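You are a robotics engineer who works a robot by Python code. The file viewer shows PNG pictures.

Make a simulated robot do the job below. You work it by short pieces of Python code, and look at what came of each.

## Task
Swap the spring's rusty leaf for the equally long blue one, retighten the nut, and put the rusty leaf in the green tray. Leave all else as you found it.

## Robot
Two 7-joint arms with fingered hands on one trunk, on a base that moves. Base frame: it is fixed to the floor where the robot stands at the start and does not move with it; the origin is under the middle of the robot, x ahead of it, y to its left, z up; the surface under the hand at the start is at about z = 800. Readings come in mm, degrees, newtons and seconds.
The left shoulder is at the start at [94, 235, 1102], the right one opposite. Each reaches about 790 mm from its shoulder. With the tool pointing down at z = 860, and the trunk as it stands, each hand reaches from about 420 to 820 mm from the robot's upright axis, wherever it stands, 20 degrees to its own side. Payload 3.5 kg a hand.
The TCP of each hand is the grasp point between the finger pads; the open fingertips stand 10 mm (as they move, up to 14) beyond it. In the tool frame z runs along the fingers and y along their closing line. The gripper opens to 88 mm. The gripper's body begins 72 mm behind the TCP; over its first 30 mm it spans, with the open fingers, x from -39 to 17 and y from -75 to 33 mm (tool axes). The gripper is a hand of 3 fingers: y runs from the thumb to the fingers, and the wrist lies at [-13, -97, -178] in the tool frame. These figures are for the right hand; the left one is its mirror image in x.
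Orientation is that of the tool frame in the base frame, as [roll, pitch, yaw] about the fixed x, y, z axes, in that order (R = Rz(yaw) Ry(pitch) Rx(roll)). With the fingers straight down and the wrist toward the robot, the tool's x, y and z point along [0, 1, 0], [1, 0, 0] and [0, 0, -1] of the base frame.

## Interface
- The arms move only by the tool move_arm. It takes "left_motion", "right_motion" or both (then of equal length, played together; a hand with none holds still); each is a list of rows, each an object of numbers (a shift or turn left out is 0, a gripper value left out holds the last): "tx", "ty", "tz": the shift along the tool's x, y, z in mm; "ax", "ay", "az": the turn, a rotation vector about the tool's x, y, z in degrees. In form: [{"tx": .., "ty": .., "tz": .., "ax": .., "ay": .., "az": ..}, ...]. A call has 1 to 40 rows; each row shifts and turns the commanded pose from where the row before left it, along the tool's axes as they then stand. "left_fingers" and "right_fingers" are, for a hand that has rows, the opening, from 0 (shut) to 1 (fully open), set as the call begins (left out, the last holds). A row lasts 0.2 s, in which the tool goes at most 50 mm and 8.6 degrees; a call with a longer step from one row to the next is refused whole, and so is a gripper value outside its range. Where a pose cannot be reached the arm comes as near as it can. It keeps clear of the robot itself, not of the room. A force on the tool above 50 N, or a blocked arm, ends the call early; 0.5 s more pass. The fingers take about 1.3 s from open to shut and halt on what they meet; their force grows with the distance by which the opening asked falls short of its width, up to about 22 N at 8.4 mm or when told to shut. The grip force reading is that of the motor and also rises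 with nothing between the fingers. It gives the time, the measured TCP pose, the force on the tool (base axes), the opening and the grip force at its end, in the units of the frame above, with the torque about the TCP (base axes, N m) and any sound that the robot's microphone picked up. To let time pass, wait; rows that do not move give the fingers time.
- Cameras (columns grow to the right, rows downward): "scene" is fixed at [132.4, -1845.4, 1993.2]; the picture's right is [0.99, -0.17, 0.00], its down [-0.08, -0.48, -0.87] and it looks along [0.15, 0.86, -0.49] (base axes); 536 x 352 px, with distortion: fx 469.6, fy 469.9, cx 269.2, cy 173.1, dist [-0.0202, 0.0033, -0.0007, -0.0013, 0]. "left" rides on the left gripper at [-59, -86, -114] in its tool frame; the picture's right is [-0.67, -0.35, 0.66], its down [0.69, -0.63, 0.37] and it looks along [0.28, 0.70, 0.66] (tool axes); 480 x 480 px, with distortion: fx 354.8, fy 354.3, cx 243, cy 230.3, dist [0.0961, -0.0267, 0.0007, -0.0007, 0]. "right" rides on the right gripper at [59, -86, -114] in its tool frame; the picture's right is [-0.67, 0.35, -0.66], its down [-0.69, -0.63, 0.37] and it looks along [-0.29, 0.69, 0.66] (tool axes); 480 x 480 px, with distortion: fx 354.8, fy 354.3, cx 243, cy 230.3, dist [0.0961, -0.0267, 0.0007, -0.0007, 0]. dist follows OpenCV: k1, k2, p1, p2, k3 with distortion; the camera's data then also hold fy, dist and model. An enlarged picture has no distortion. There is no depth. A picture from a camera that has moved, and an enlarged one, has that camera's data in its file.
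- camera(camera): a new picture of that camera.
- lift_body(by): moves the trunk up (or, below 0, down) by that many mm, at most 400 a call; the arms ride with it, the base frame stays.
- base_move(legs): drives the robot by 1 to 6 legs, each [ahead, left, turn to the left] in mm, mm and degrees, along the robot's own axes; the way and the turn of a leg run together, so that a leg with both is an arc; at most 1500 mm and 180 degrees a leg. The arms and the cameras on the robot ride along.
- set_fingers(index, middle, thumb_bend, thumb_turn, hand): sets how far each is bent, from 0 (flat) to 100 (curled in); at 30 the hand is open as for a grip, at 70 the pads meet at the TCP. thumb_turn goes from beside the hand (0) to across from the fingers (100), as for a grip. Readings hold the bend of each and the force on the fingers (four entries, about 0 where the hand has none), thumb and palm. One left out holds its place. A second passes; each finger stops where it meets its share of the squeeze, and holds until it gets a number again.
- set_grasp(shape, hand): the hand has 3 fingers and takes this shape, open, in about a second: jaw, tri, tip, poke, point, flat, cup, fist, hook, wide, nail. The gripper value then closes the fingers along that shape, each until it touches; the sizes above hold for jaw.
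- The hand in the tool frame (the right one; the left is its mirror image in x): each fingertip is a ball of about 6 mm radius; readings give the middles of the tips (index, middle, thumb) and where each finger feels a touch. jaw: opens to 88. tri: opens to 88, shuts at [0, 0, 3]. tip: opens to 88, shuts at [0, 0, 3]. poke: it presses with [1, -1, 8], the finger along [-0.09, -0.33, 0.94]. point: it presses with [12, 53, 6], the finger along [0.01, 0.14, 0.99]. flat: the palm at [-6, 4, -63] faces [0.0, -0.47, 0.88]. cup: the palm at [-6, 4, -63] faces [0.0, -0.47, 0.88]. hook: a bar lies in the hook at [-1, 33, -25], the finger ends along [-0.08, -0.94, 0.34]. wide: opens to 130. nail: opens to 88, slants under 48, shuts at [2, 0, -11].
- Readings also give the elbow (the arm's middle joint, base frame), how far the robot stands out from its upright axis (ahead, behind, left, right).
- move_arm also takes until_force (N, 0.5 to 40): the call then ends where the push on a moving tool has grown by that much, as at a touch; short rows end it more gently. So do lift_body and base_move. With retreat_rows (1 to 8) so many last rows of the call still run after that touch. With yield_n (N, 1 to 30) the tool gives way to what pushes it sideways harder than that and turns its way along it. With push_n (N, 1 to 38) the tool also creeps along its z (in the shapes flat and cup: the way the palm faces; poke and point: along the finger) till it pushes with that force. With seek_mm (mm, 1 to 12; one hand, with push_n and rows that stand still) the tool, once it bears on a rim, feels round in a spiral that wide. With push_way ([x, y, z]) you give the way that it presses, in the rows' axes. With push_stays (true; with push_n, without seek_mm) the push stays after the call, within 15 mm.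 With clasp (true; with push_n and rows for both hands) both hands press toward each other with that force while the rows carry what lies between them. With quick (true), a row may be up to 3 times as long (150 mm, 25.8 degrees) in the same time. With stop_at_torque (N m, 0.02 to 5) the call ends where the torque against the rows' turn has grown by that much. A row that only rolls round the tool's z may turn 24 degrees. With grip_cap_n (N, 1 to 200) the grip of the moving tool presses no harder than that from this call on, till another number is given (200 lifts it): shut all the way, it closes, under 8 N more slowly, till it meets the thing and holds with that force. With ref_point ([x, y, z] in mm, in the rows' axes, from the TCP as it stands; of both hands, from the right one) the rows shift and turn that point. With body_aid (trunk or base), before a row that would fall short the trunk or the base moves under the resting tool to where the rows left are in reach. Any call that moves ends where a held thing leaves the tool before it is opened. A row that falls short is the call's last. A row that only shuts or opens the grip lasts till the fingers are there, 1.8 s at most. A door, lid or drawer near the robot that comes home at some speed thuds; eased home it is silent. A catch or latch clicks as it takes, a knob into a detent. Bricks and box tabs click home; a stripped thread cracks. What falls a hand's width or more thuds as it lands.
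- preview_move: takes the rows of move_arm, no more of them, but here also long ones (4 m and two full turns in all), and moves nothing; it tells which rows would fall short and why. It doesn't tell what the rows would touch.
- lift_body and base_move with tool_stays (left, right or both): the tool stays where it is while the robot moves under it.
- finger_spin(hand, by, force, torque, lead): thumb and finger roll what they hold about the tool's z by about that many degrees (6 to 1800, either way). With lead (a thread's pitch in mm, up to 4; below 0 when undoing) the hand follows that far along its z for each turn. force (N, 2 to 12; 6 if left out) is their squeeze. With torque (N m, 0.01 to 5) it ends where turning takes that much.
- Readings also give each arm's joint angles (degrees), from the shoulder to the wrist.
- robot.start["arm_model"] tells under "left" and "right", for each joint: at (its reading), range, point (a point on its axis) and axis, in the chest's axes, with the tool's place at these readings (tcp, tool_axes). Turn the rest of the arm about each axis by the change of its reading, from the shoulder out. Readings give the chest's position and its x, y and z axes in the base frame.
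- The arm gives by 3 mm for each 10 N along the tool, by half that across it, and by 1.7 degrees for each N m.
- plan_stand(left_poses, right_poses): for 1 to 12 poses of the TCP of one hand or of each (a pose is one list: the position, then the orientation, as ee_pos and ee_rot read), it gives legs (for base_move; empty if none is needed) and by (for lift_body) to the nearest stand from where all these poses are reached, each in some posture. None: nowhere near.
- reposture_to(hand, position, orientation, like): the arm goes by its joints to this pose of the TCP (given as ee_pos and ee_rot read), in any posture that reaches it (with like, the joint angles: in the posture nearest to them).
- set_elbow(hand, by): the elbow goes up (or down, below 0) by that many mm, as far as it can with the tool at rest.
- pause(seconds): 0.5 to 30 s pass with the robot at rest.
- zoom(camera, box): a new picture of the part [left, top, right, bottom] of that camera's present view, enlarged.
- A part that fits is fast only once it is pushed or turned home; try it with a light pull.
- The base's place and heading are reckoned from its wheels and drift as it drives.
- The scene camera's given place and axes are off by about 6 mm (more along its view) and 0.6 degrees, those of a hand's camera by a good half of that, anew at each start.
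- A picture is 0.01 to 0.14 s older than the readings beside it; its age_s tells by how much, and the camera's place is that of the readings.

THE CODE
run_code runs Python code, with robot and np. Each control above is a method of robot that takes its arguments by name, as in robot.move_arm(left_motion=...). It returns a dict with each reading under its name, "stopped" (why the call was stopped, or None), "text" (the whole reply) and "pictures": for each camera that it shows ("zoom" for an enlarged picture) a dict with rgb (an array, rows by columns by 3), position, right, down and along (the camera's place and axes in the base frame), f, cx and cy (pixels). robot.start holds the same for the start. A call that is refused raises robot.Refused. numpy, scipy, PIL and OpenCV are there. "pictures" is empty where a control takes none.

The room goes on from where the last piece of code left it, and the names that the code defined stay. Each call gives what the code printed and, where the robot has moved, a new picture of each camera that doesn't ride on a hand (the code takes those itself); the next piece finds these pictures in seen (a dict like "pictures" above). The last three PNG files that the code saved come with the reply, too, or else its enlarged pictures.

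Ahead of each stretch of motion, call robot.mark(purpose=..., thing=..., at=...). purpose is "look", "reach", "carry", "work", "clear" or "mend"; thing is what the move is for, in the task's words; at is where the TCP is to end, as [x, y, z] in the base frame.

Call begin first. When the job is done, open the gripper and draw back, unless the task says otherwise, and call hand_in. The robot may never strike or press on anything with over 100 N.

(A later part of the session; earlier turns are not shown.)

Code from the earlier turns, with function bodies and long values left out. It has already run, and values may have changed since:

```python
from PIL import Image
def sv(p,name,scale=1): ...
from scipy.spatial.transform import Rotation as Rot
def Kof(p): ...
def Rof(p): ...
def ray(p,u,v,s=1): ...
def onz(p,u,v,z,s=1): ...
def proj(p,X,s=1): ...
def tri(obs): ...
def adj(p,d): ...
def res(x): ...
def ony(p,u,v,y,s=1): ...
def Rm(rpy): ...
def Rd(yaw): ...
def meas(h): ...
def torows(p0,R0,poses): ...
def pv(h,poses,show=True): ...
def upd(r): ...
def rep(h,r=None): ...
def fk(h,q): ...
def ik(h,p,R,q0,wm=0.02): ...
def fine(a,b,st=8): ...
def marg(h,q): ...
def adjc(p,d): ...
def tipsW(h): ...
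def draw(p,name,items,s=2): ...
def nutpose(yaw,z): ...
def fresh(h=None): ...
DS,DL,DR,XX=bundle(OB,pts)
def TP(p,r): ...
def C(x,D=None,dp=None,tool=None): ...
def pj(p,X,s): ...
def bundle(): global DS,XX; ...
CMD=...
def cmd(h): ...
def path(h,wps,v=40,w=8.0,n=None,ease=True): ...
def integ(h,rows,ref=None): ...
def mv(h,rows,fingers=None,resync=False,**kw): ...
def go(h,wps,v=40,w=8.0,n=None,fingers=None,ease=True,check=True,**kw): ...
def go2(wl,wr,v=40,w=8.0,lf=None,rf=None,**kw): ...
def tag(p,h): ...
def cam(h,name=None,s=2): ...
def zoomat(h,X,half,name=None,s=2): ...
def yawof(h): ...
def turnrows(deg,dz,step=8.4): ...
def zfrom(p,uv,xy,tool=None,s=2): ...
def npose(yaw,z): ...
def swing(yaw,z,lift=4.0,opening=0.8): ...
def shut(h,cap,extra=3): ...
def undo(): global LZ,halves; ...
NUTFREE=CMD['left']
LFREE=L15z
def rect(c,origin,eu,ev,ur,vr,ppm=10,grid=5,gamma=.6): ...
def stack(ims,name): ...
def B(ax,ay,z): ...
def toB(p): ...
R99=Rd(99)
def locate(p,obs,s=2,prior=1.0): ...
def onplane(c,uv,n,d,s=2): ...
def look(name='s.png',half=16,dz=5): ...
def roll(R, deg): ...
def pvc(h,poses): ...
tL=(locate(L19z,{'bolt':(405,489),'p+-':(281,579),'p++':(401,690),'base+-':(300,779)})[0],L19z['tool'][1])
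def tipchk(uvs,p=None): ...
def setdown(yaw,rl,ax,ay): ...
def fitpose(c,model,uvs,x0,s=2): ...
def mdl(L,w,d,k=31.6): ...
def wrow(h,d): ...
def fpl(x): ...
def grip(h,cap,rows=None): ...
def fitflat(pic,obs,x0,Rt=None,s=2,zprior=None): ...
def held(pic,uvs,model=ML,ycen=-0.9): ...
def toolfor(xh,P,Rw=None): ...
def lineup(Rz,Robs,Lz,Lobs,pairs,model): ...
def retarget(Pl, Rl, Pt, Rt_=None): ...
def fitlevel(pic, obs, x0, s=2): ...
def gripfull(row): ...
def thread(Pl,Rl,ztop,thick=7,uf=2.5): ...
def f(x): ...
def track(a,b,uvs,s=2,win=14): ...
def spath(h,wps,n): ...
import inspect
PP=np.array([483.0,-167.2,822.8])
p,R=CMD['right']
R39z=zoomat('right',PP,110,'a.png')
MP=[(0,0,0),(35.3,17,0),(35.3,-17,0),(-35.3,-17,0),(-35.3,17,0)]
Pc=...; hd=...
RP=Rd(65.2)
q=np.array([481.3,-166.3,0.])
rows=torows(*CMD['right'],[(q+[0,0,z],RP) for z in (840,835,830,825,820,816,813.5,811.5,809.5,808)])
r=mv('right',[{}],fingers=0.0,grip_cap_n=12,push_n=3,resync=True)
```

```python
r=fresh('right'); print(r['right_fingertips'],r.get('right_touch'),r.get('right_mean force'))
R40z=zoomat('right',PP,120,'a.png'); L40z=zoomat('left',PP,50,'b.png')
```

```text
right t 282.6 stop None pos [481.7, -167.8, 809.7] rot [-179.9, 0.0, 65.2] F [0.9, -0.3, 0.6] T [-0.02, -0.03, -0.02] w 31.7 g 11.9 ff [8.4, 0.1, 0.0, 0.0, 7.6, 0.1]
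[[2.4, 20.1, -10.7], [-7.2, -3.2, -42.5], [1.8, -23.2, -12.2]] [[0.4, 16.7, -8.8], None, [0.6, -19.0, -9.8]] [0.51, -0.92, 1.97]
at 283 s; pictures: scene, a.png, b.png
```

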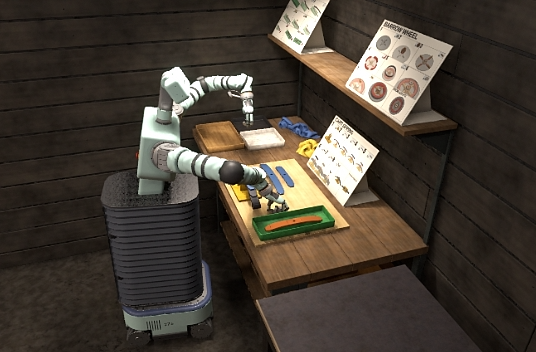

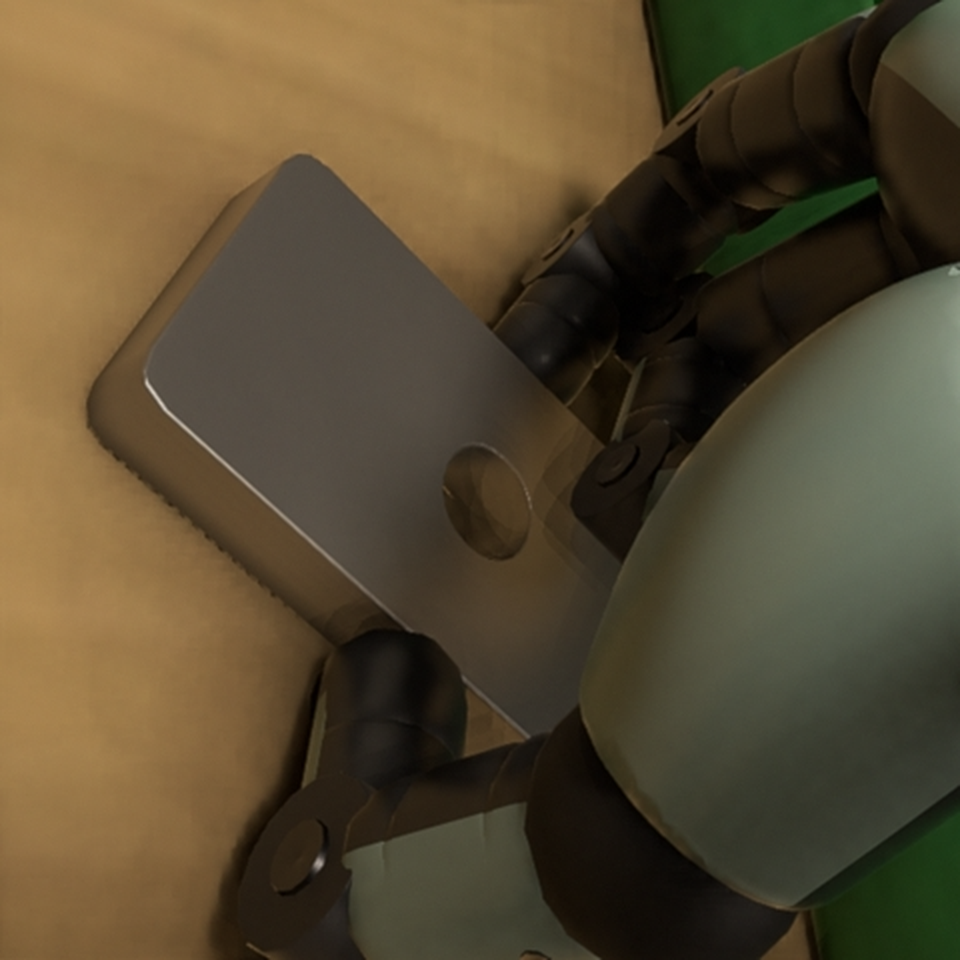

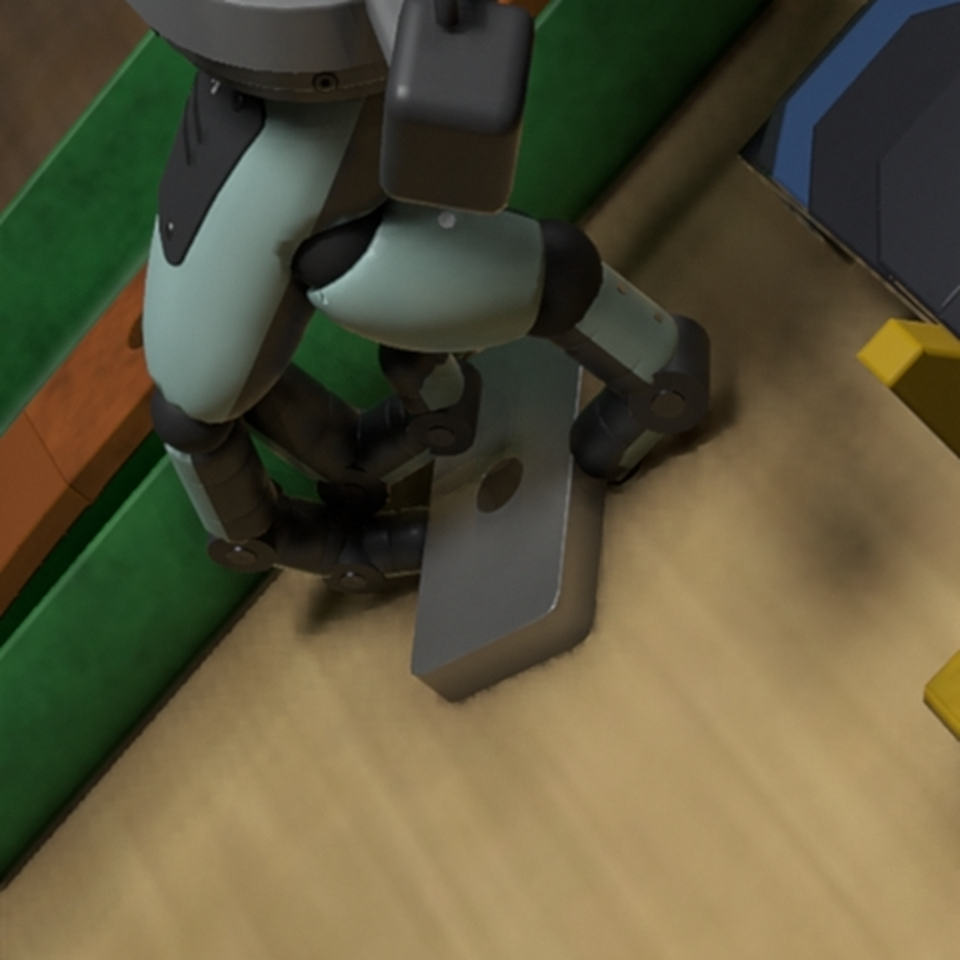

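```python
CMD['right']=meas('right')
xh,res=held(R40z,[(487,501),(300,143),(138,384)],MP,ycen=-1.2); print(xh,res)
xh=np.r_[xh[:3],xh[3:]]
pT,RT=toolfor(xh,B(0,0,957)); print(pT,RT.as_euler('xyz',degrees=True))
p,R=CMD['right']
rows,P=spath('right',[(p+[0,0,35],R),((474,-150,905),Rd(69)),((425,-65,955),Rd(84)),((380,14,960),Rd(96)),(pT+[0,0,1.5],RT)],30)
print(np.round([toB(x) for x in P]))
print(max(np.linalg.norm([r_['tx'],r_['ty'],r_['tz']]) for r_ in rows),max(np.linalg.norm([r_['ax'],r_['ay'],r_['az']]) for r_ in rows))
print(robot.preview_move(right_motion=rows)['text'])
```

```text
[  1.2  -1.2 -14.5   1.2   1.2  -1.3] [-0.  -0.1  0.   0.1  0.   0.  -0.1]
[364.6  43.  942.6] [178.8   1.2  97.6]
[[-228.   84.  810.]
 [-228.   84.  812.]
 [-228.   84.  815.]
 [-228.   84.  820.]
 [-229.   84.  829.]
 [-228.   84.  839.]
 [-227.   84.  853.]
 [-225.   84.  868.]
 [-220.   83.  883.]
 [-214.   81.  897.]
 [-206.   78.  910.]
 [-195.   75.  921.]
 [-184.   70.  929.]
 [-170.   65.  937.]
 [-156.   60.  943.]
 [-142.   54.  948.]
 [-126.   48.  953.]
 [-111.   42.  957.]
 [ -96.   36.  960.]
 [ -81.   30.  963.]
 [ -66.   24.  964.]
 [ -51.   19.  964.]
 [ -38.   14.  962.]
 [ -27.   10.  958.]
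 [ -17.    7.  953.]
 [ -11.    5.  949.]
 [  -6.    3.  947.]
 [  -3.    2.  945.]
 [  -2.    2.  944.]
 [  -2.    1.  944.]]
17.008951211603318 2.1528016605728655
every row is in reach
right fingertips at the last pose, as now bent (base frame): [[385.0, 50.0, 956.0], [362.0, 38.0, 987.0], [342.0, 43.0, 956.0]]
at 283 s; pictures: scene
```

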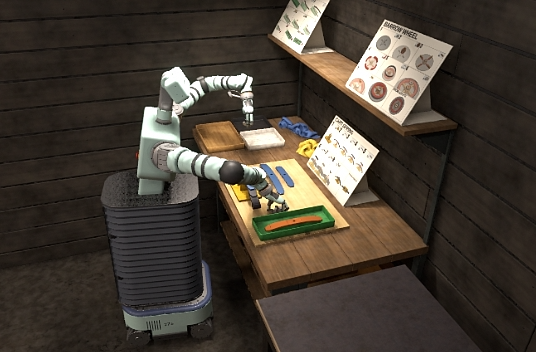

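```python
rows,P=spath('right',[(p+[0,0,35],R),((474,-150,903),Rd(69)),((425,-65,944),Rd(84)),((380,14,948),Rd(96)),(pT+[0,0,1.5],RT)],30)
print(np.round([toB(x) for x in P])[10:])
robot.mark(purpose='carry',thing='clamp plate of the spring',at=list(pT))
r=mv('right',rows); print(r['right_fingertips'],r.get('right_touch'))
R41z=zoomat('right',B(0,0,955),110,'a.png'); L41z=zoomat('left',B(0,0,945),70,'b.png')
```

```text
[[-206.   78.  907.]
 [-196.   75.  917.]
 [-184.   70.  925.]
 [-170.   65.  931.]
 [-156.   59.  936.]
 [-141.   54.  940.]
 [-126.   48.  943.]
 [-111.   42.  945.]
 [ -96.   36.  947.]
 [ -82.   30.  948.]
 [ -68.   25.  949.]
 [ -54.   20.  949.]
 [ -40.   15.  949.]
 [ -29.   11.  948.]
 [ -19.    7.  946.]
 [ -11.    5.  945.]
 [  -6.    3.  945.]
 [  -3.    2.  944.]
 [  -2.    2.  944.]
 [  -2.    1.  944.]]
right t 288.9 stop None pos [366.3, 44.5, 943.0] rot [178.7, 1.1, 97.7] F [-0.2, 0.4, -3.1] T [-0.01, 0.01, 0.01] w 29.1 g 12.0 ff [10.6, 0.0, 0.1, 0.1, 10.7, 0.1]
   meas-cmd [ 1.7  1.5 -1.1] [ 0.1 -0.1  0.1] joints [118.1, 51.3, -94.0, 136.2, -147.3, 93.1, -98.5]
[[1.9, 20.0, -10.1], [-7.5, -2.7, -49.0], [0.7, -22.6, -11.0]] [[-0.2, 15.6, -9.3], None, [-0.1, -18.7, -9.9]]
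at 289 s; pictures: scene, a.png, b.png
```

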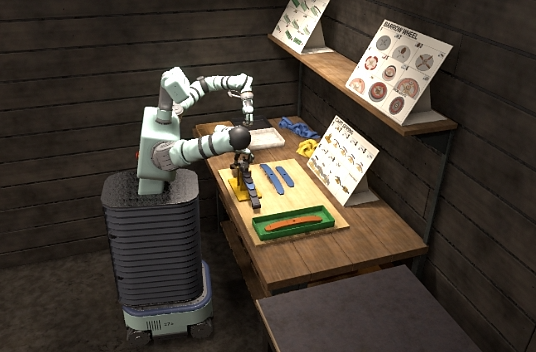

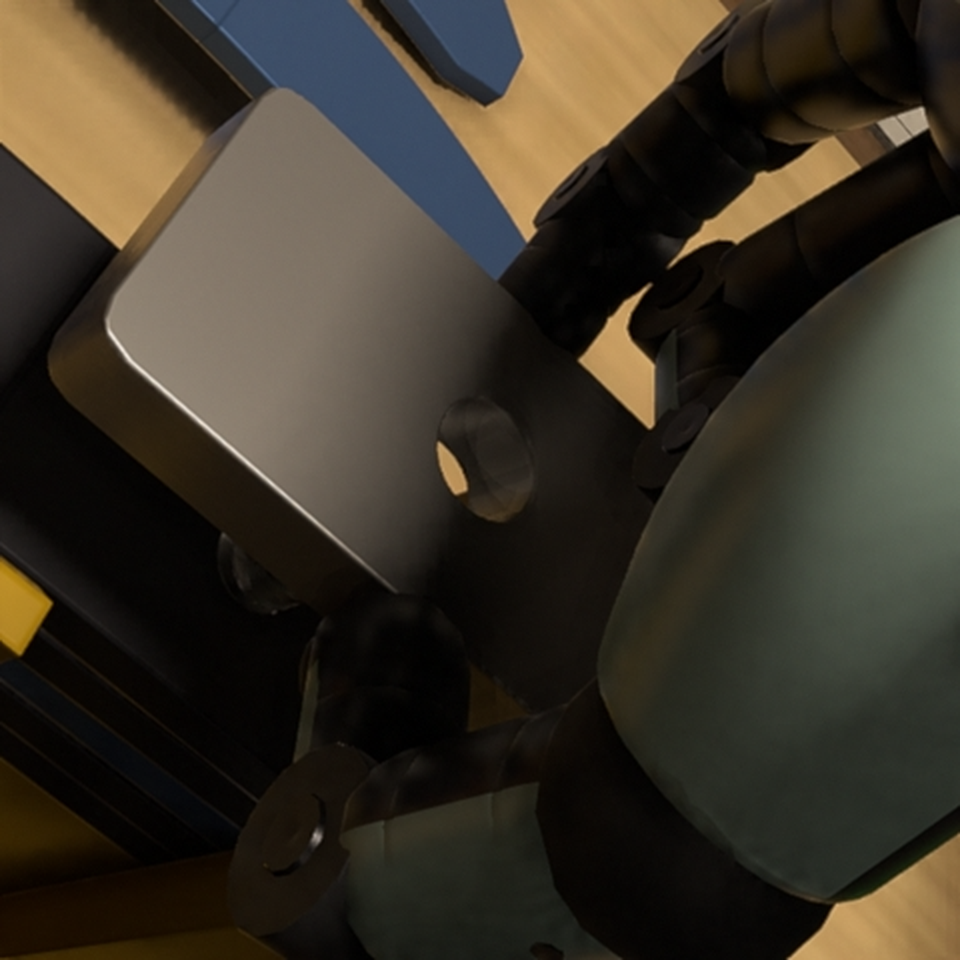

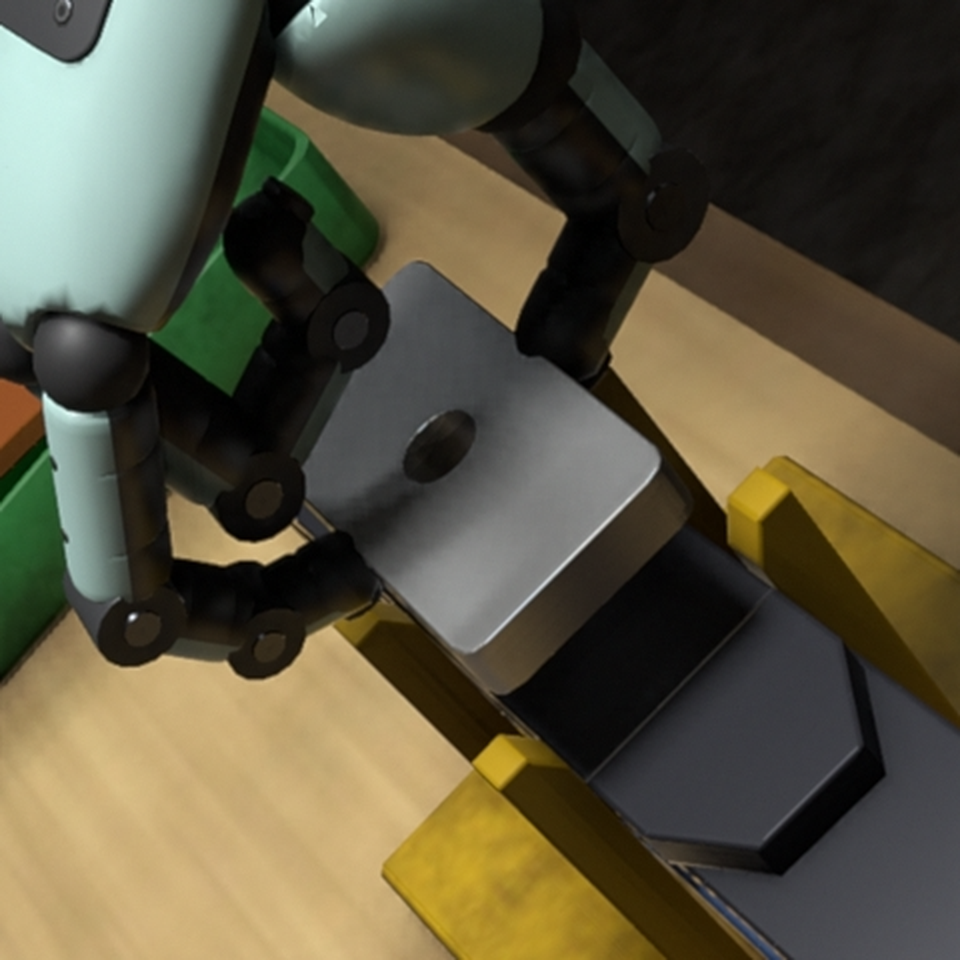

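```python
R41z=zoomat('right',B(8,-6,947),120,'a.png')
```

```text
at 289 s; pictures: a.png
```

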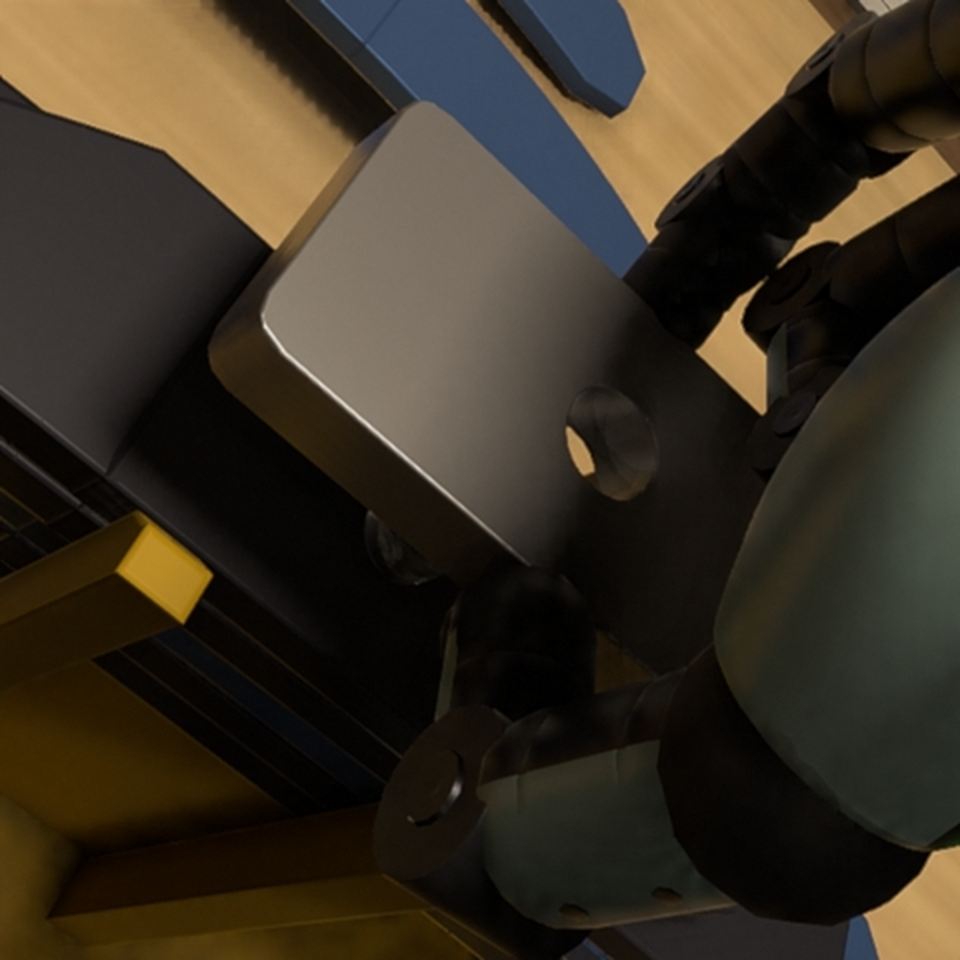

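```python
xh,res=held(R41z,[(612,443),(416.4,88.6),(251.6,324.2)],MP,ycen=-1.2); print(xh,res)
pairs=[((612,443),(439,446)),((416.4,88.6),(471.4,667.4)),((251.6,324.2),(671.1,459.3)),(None,(419,256)),(None,None)]
Pl,Rl=lineup(R41z,{'p-+':(165,573)},L41z,{'p++':(503,762),'p-+':(759,494)},pairs,MP)
p,R=CMD['right']; print('from hold', toB(p+R.apply(xh[:3])), (R99.inv()*R*Rot.from_euler('xyz',xh[3:],degrees=True)).as_euler('xyz',degrees=True))
```

```text
[  2.1  -1.6 -13.7   1.9  -1.1  -0.8] [-0.7 -1.7  0.7  0.9  0.2  0.3 -1.8]
R cam shift [-1.  -0.  -0.5] L cam shift [-0.6 -0.2 -0. ] cmd-vis [-0.7 -1.4  1.6]
part [  2.1   0.5 956.3] [ 0.3 -3.4  1.5] res [ 1.7 -1.1  5.   3.4  3.6  3.1  3.4 -4.  -1.1 -2.8  0.2  1.1 -2.8  0.2]
from hold [  0.9  -0.4 957.7] [ 0.7 -2.3  0.6]
at 289 s; pictures: none, as the robot has not moved
```

```python
tl_=(locate(L41z,{'p++':(503,762),'p-+':(759,494)},prior=3)[0],tL[1]); tr_=(locate(R41z,{'p-+':(165,573)},prior=.7)[0],R41z['tool'][1])
cR,cL=C(R41z,tool=tr_),C(L41z,tool=tl_)
for a,b in pairs[:3]+[((109,471),(771,592))]:
    X,e=tri([(cR,a[0],a[1],2),(cL,b[0],b[1],2)]); print(toB(X),e)
# where the bolt's top would show in the right picture
print(pj(cR,XX['bolt'],2))
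```

```text
[  1.9   0.4 956.7] [0.5, 0.5]
[ 37.1  18.9 953.9] [0.3, 0.3]
[ 37.5 -15.7 954.3] [0.0, 0.0]
[ 32.5 -16.2 921.5] [0.0, 0.0]
[509.8 502.5]
at 289 s; pictures: none, as the robot has not moved
```

```python
robot.mark(purpose='carry',thing='clamp plate of the spring',at=[363,43,918])
r=thread(B(1.8,0.4,956.5),Rl,931.3,thick=10,uf=2.0)
print(toB(CMD['right'][0]+CMD['right'][1].apply(xh[:3])))
R42z=zoomat('right',B(4,0,930),110,'a.png'); L42z=zoomat('left',B(0,0,930),70,'b.png')
```

```text
right t 291.5 stop stopped in row 9 (right hand): the force on the tool changed by as much as was asked; the commanded pose now lies on the row's line, as far along as the tool got pos [364.0, 43.1, 918.0] rot [178.7, -2.2, 99.1] F [0.1, 0.3, -2.3] T [0.01, 0.01, 0.01] w 29.0 g 11.8 ff [10.8, 0.0, 0.1, 0.0, 10.8, 0.1]
   meas-cmd [0. 0. 0.] [0. 0. 0.] joints [113.0, 52.3, -95.6, 137.4, -153.3, 89.5, -95.4]
    ["stopped in row 9 (right hand): the force on the tool changed by as much as was asked; the commanded pose now lies on the row's line, as far along as the tool got"]
9 [[1.9, 20.0, -10.1], [-7.5, -2.7, -49.0], [0.7, -22.6, -11.0]] [[0.1, 17.7, -9.3], None, [0.3, -17.7, -8.6]]
[  0.2  -1.1 931.8]
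at 291 s; pictures: scene, a.png, b.png
```

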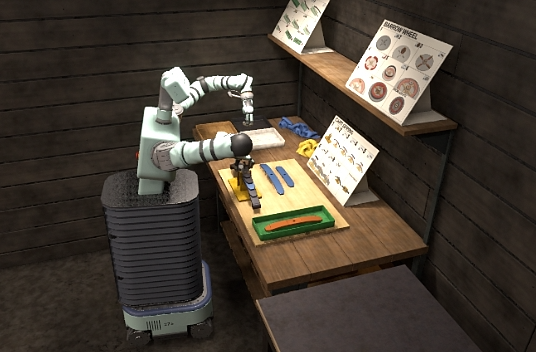

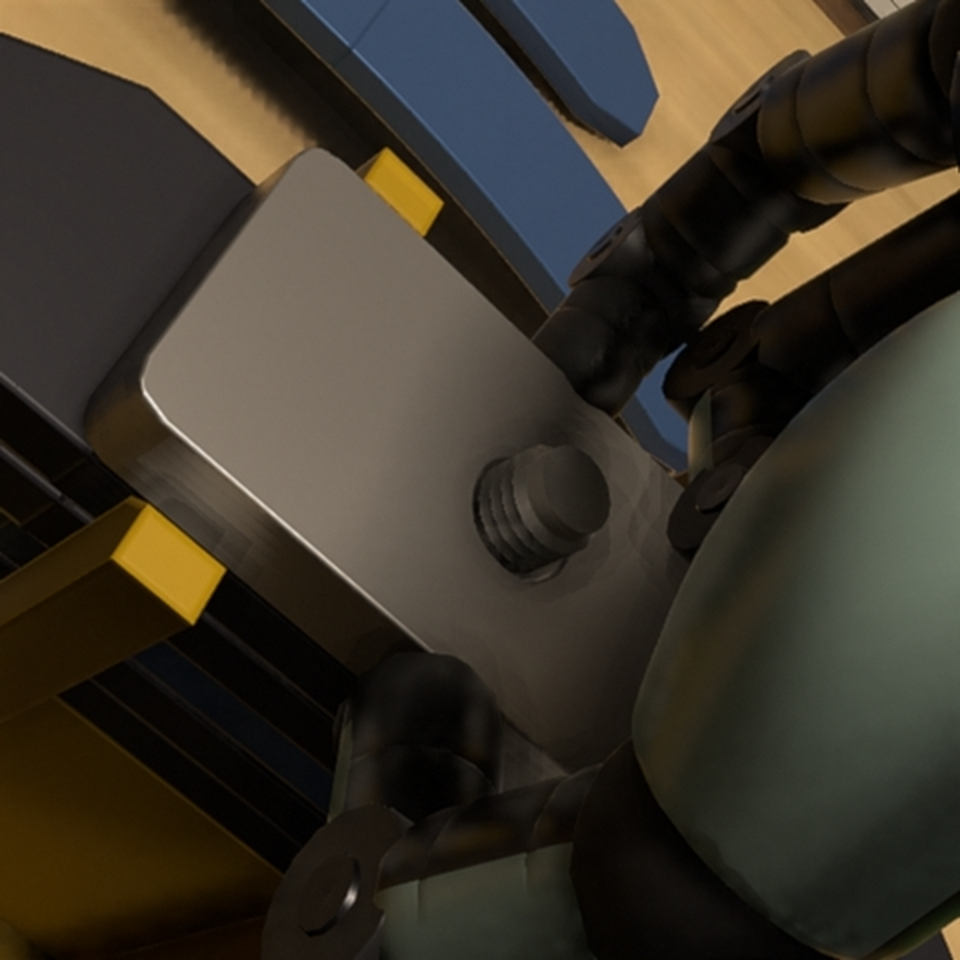

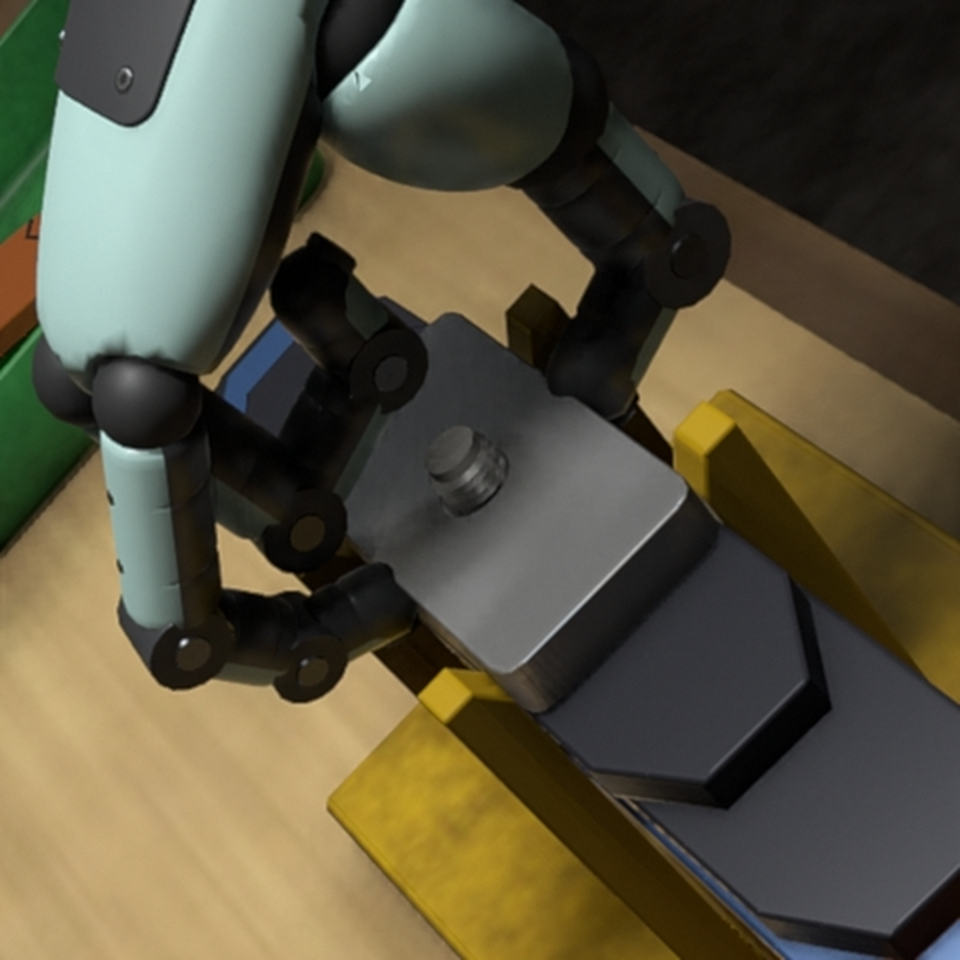

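```python
print(robot.start['right_ee_pos'],robot.start['right_ee_rot'],robot.start['left_ee_pos'],robot.start['left_ee_rot'])
pr=cam('right'); p,R=CMD['right']
cands=[]
for pos in [(400,-170,1000),(430,-170,1000),(400,-200,1000),(370,-190,1000),(440,-150,980),(400,-190,960)]:
  for yaw in (135,150,165):
    for tilt in (0,15,30):
        Rc=Rd(yaw)*Rot.from_euler('x',-tilt,degrees=True)
        c=C(pr,tool=(np.array(pos,float),Rc)); u,v=proj(c,XX['hub'])[0]
        if not(40<u<440 and 40<v<440): continue
        rows=torows(p,R,[(p+[0,0,40],R),(pos,Rc)])
        t=robot.preview_move(right_motion=rows)['text']
        print(pos,yaw,tilt,round(u),round(v),'nut in tool',Rc.inv().apply(XX['hub']-pos).round(),'z',Rc.apply([0,0,1]).round(2),'OK' if 'every row is in reach' in t else t[:90])
```

```text
[540.3, -87.0, 1099.5] [-179.8, 0.0, 90.0] [447.6, 296.4, 1154.8] [-179.9, 0.1, 90.1]
(400, -170, 1000) 150 15 95 70 nut in tool [139. 146. 100.] z [ 0.1  0.2 -1. ] right hand would fall short: row 2 (row 2: joint 7 at its end (1 is at the shoulder); shor
(400, -170, 1000) 150 30 52 112 nut in tool [139. 115. 134.] z [ 0.2  0.4 -0.9] right hand would fall short: row 2 (row 2: joint 7 at its end (1 is at the shoulder); shor
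(400, -170, 1000) 165 0 200 66 nut in tool [ 91. 197.  59.] z [ 0.  0. -1.] right hand would fall short: row 2 (row 2: joint 7 at its end (1 is at the shoulder); shor
(400, -170, 1000) 165 15 158 111 nut in tool [ 91. 175. 108.] z [ 0.1  0.2 -1. ] right hand would fall short: row 2 (row 2: joint 7 at its end (1 is at the shoulder); shor
(400, -170, 1000) 165 30 115 154 nut in tool [ 91. 141. 149.] z [ 0.1  0.5 -0.9] right hand would fall short: row 2 (row 2: joint 7 at its end (1 is at the shoulder); shor
(430, -170, 1000) 150 15 53 41 nut in tool [165. 132.  96.] z [ 0.1  0.2 -1. ] right hand would fall short: row 2 (row 2: joint 7 at its end (1 is at the shoulder); shor
(430, -170, 1000) 165 15 128 86 nut in tool [120. 168. 106.] z [ 0.1  0.2 -1. ] right hand would fall short: row 2 (row 2: joint 7 at its end (1 is at the shoulder); shor
(430, -170, 1000) 165 30 84 129 nut in tool [120. 135. 146.] z [ 0.1  0.5 -0.9] right hand would fall short: row 2 (row 2: joint 7 at its end (1 is at the shoulder); shor
(400, -200, 1000) 150 15 96 50 nut in tool [154. 171. 107.] z [ 0.1  0.2 -1. ] right hand would fall short: row 2 (row 2: joint 7 at its end (1 is at the shoulder); shor
(400, -200, 1000) 150 30 51 96 nut in tool [154. 138. 147.] z [ 0.2  0.4 -0.9] right hand would fall short: row 2 (row 2: joint 7 at its end (1 is at the shoulder); shor
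(400, -200, 1000) 165 0 208 48 nut in tool [ 99. 226.  59.] z [ 0.  0. -1.] right hand would fall short: row 2 (row 2: joint 7 at its end (1 is at the shoulder); shor
(400, -200, 1000) 165 15 163 98 nut in tool [ 99. 203. 115.] z [ 0.1  0.2 -1. ] right hand would fall short: row 2 (row 2: joint 7 at its end (1 is at the shoulder); shor
(400, -200, 1000) 165 30 118 143 nut in tool [ 99. 167. 164.] z [ 0.1  0.5 -0.9] right hand would fall short: row 2 (row 2: joint 7 at its end (1 is at the shoulder); shor
(370, -190, 1000) 150 15 130 81 nut in tool [123. 177. 108.] z [ 0.1  0.2 -1. ] right hand would fall short: row 2 (row 2: joint 3, 7 at its end (1 is at the shoulder); s
(370, -190, 1000) 150 30 86 125 nut in tool [123. 143. 150.] z [ 0.2  0.4 -0.9] right hand would fall short: row 2 (row 2: joint 4 at its end (1 is at the shoulder); shor
(370, -190, 1000) 165 0 232 78 nut in tool [ 67. 224.  59.] z [ 0.  0. -1.] right hand would fall short: row 2 (row 2: joint 7 at its end (1 is at the shoulder); shor
(370, -190, 1000) 165 15 187 125 nut in tool [ 67. 202. 115.] z [ 0.1  0.2 -1. ] right hand would fall short: row 2 (row 2: joint 7 at its end (1 is at the shoulder); shor
(370, -190, 1000) 165 30 143 168 nut in tool [ 67. 165. 163.] z [ 0.1  0.5 -0.9] right hand would fall short: row 2 (row 2: joint 7 at its end (1 is at the shoulder); shor
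(440, -150, 980) 165 15 126 67 nut in tool [125. 152.  81.] z [ 0.1  0.2 -1. ] right hand would fall short: row 2 (row 2: joint 7 at its end (1 is at the shoulder); shor
(440, -150, 980) 165 30 85 109 nut in tool [125. 126. 117.] z [ 0.1  0.5 -0.9] OK
(400, -190, 960) 150 30 84 64 nut in tool [149. 150. 108.] z [ 0.2  0.4 -0.9] right hand would fall short: row 2 (row 2: joint 7 at its end (1 is at the shoulder); shor
(400, -190, 960) 165 15 189 70 nut in tool [ 96. 204.  74.] z [ 0.1  0.2 -1. ] right hand would fall short: row 2 (row 2: joint 7 at its end (1 is at the shoulder); shor
(400, -190, 960) 165 30 146 116 nut in tool [ 96. 178. 124.] z [ 0.1  0.5 -0.9] right hand would fall short: row 2 (row 2: joint 3 at its end (1 is at the shoulder); shor
at 291 s; pictures: scene
```

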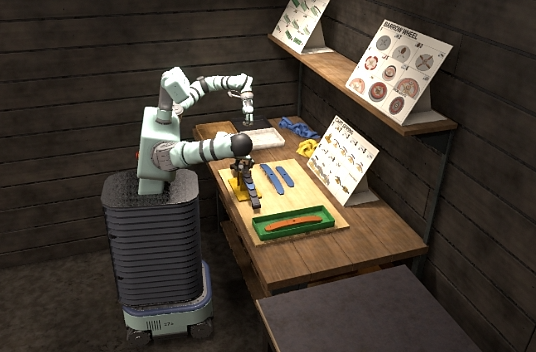

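```python
robot.mark(purpose='clear',thing='clamp plate of the spring',at=[530,-100,1090])
p,R=CMD['right']
rows=[{}]*3+path('right',[(p+[0,0,14],R),(p+[2,-2,45],R),((420,-15,1030),Rd(96)),((530,-100,1090),Rd(92))],v=28)
t=robot.preview_move(right_motion=rows)['text']; assert 'every row is in reach' in t,t
print([round(np.linalg.norm([r_.get('tx',0),r_.get('ty',0),r_.get('tz',0)])) for r_ in rows])
r=mv('right',rows,fingers=0.55)
L43z=zoomat('left',B(0,0,930),70,'a.png')
pl,Rl_=meas('left'); N43=zoomat('left',pl,90,'b.png')
sv(LFREE,'c.png',2)
print({k:v for k,v in LFREE.items() if k!='rgb'}); print({k:v for k,v in N43.items() if k!='rgb'}); print(NUTFREE)
rep('left',r); print(r['left_fingertips'],r.get('left_touch'),r['left_joint angles'])
```

```text
[0, 0, 0, 14, 28, 23, 28, 31, 28, 26, 27, 27, 28, 28, 14]
right t 295.9 stop None pos [530.9, -99.2, 1091.5] rot [179.7, 0.0, 92.3] F [0.9, 0.6, 0.2] T [0.0, 0.0, -0.02] w 48.6 g 0.0 ff [0.0, 0.1, 0.0, 0.0, 0.0, 0.0]
   meas-cmd [0.9 0.8 1.5] [ 0.  -0.3  0.3] joints [122.1, 72.5, -89.1, 101.4, -117.6, 81.7, -147.1]
{'position': array([ 308.3,  -45.4, 1069.7]), 'right': array([-0.1, -0.7, -0.7]), 'down': array([-0.8,  0.4, -0.4]), 'along': array([ 0.5,  0.5, -0.7]), 'f': 954.3, 'cx': 142.1, 'cy': 66.7, 'age_s': 0.023, 'hand': 'left', 'tool': (array([363.3,  42.4, 955.3]), Rotation.from_matrix(array([[-0.4,  0.9,  0. ],
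                            [ 0.9,  0.4,  0. ],
                            [ 0. ,  0. , -1. ]]))), 'key': 'l_[363.3, 42.4, 955.3]'}
{'position': array([ 340.5,  347. , 1166. ]), 'right': array([-0.7,  0.2, -0.7]), 'down': array([ 0.6,  0.7, -0.4]), 'along': array([ 0.4, -0.6, -0.7]), 'f': 953.0, 'cx': 189.7, 'cy': 101.0, 'age_s': 0.025, 'hand': 'left', 'tool': (array([ 413.1,  270.2, 1052.1]), Rotation.from_matrix(array([[ 1. ,  0.2,  0. ],
                            [ 0.2, -1. , -0. ],
                            [ 0. ,  0. , -1. ]]))), 'key': 'l_[413.1, 270.2, 1052.1]'}
(array([363.8,  42.6, 951.3]), Rotation.from_matrix(array([[-0.4,  0.9, -0. ],
                            [ 0.9,  0.4,  0. ],
                            [ 0. , -0. , -1. ]])))
left t 295.9 stop None pos [413.1, 270.2, 1052.1] rot [179.6, 0.0, 9.4] F [0.4, -0.1, -0.7] T [-0.02, 0.01, 0.01] w 10.1 g 7.6 ff [5.7, 5.2, 0.0, 0.0, 7.6, 0.1]
[[-5.7, 8.5, 2.8], [8.7, 8.7, 3.0], [-0.5, -14.2, 1.9]] [[-2.6, 5.8, 3.2], [5.7, 7.0, 3.1], [-1.3, -9.7, 3.4]] [86.9, 80.3, -51.3, 109.4, 146.1, -83.8, -5.6]
at 296 s; pictures: scene, a.png, b.png, c.png
```

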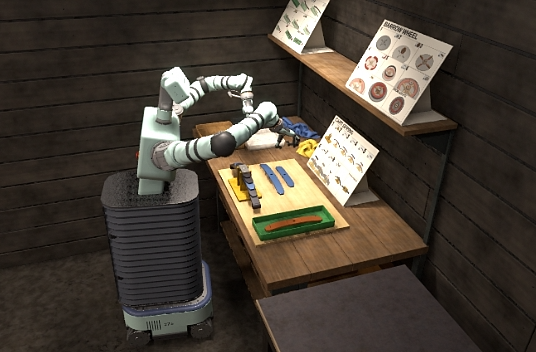

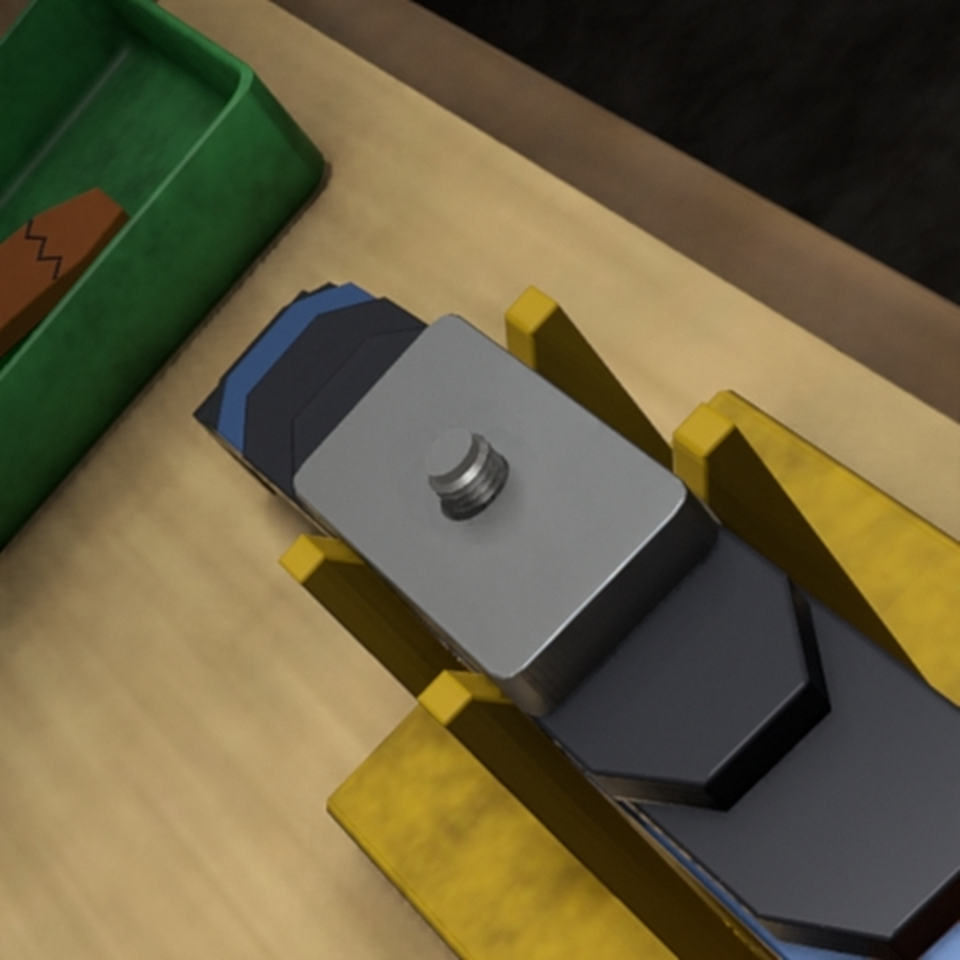

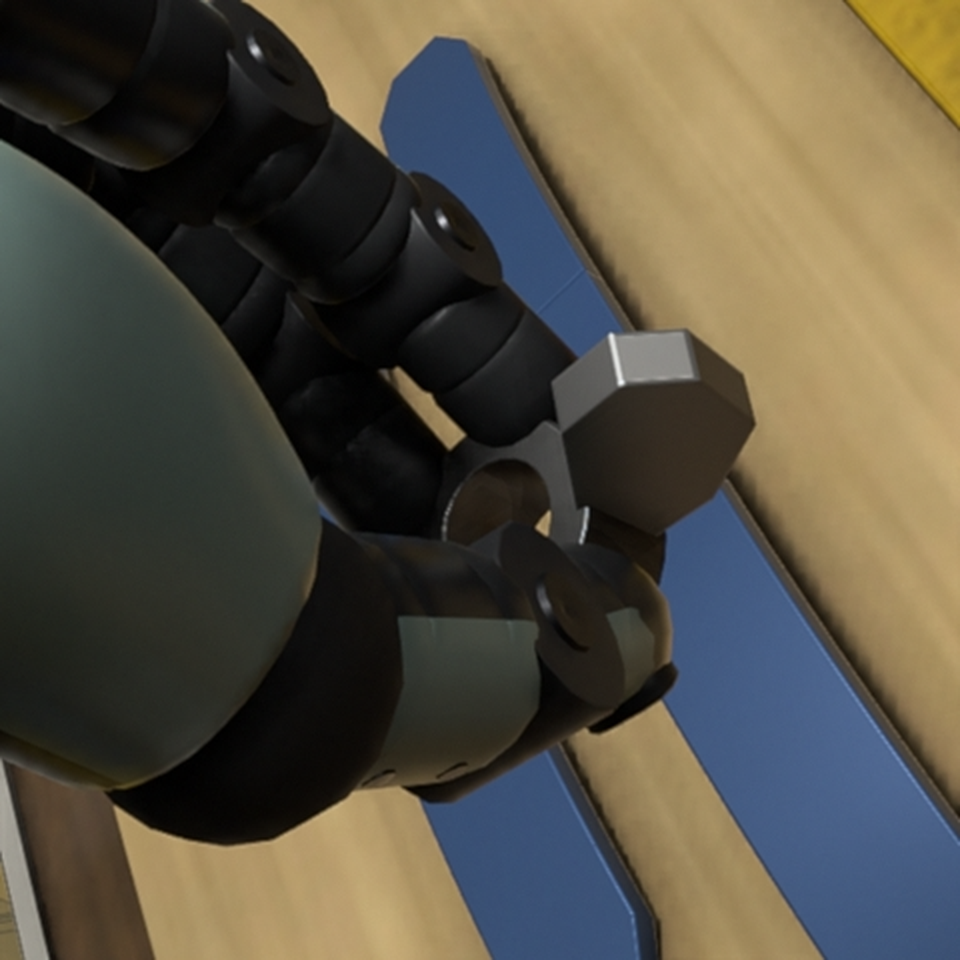

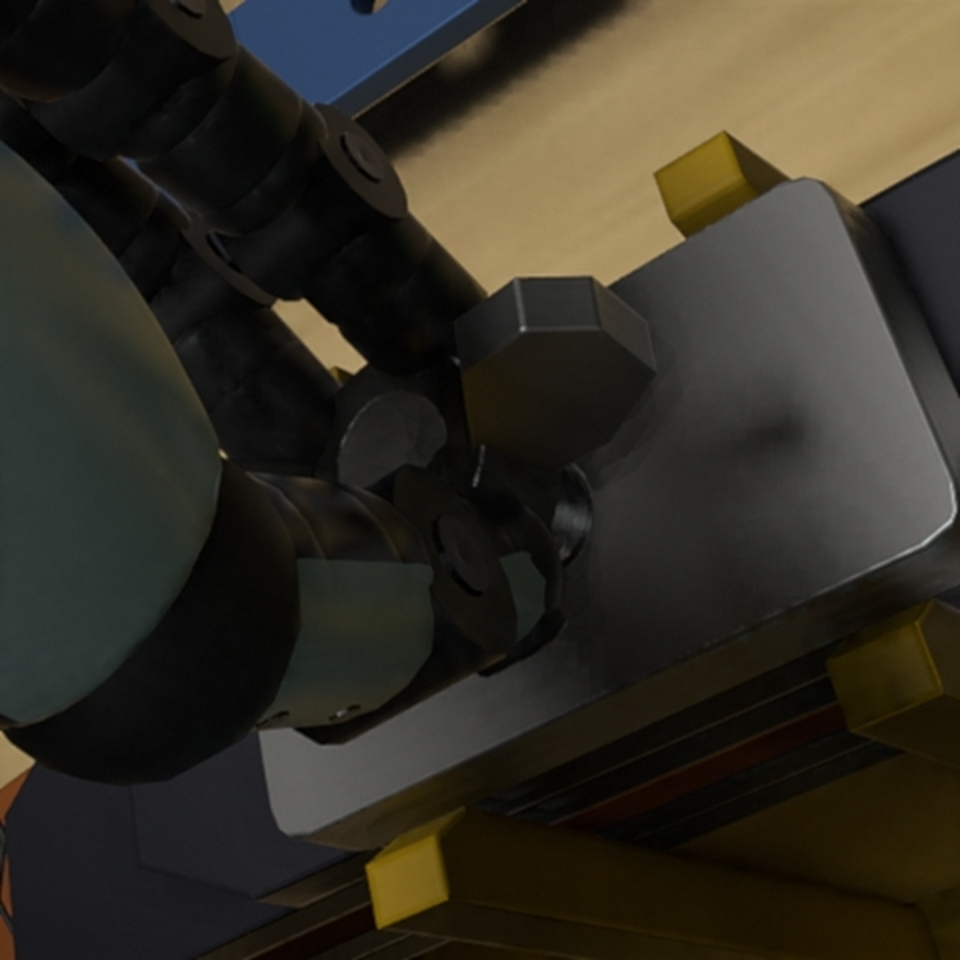

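```python
def crop(pic,box,name,S=5,g=0.5):
    # box in pixels about the principal point
    x0,y0,x1,y1=box; k=pic['f']/954.0
    im=Image.fromarray(pic['rgb']).transform((int((x1-x0)*S),int((y1-y0)*S)),Image.EXTENT,(pic['cx']+.5+x0*k,pic['cy']+.5+y0*k,pic['cx']+.5+x1*k,pic['cy']+.5+y1*k),Image.BICUBIC)
    im=im.point(lambda x:int(255*(x/255)**g)); im.save(name); return im
BX=(5,50,205,230)
crop(LFREE,BX,'a.png'); crop(N43,BX,'b.png')
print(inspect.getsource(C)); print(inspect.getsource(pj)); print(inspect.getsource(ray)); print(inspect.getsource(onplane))
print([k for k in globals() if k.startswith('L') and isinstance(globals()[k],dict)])
```

```text
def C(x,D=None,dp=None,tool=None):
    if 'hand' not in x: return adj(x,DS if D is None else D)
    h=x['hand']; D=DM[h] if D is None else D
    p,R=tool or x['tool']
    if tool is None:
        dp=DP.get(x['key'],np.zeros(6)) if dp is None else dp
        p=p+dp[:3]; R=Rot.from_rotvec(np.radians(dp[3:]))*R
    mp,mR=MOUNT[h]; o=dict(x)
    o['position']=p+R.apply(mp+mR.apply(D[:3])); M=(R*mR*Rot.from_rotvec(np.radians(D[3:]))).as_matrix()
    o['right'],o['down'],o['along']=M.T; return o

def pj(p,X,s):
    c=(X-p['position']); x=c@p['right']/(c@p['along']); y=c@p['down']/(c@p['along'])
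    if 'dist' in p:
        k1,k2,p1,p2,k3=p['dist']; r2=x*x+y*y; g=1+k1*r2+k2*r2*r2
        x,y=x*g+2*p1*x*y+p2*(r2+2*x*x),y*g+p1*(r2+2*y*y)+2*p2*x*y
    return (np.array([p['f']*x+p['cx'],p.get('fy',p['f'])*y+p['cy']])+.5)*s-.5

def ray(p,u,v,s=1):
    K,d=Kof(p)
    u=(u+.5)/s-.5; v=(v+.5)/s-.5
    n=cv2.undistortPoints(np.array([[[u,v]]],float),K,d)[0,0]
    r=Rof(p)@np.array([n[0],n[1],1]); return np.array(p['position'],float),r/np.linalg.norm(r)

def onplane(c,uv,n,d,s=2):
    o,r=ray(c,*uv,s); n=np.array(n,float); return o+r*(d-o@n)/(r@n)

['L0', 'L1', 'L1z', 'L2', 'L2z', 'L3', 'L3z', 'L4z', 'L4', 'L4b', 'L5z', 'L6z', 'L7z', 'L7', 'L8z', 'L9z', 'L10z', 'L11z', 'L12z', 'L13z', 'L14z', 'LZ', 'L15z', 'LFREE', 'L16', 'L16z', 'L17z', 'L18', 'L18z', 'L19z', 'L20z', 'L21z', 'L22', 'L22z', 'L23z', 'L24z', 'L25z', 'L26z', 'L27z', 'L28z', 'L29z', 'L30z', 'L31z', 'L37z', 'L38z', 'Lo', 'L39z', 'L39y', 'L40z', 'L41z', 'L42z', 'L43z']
at 296 s; pictures: a.png, b.png
```

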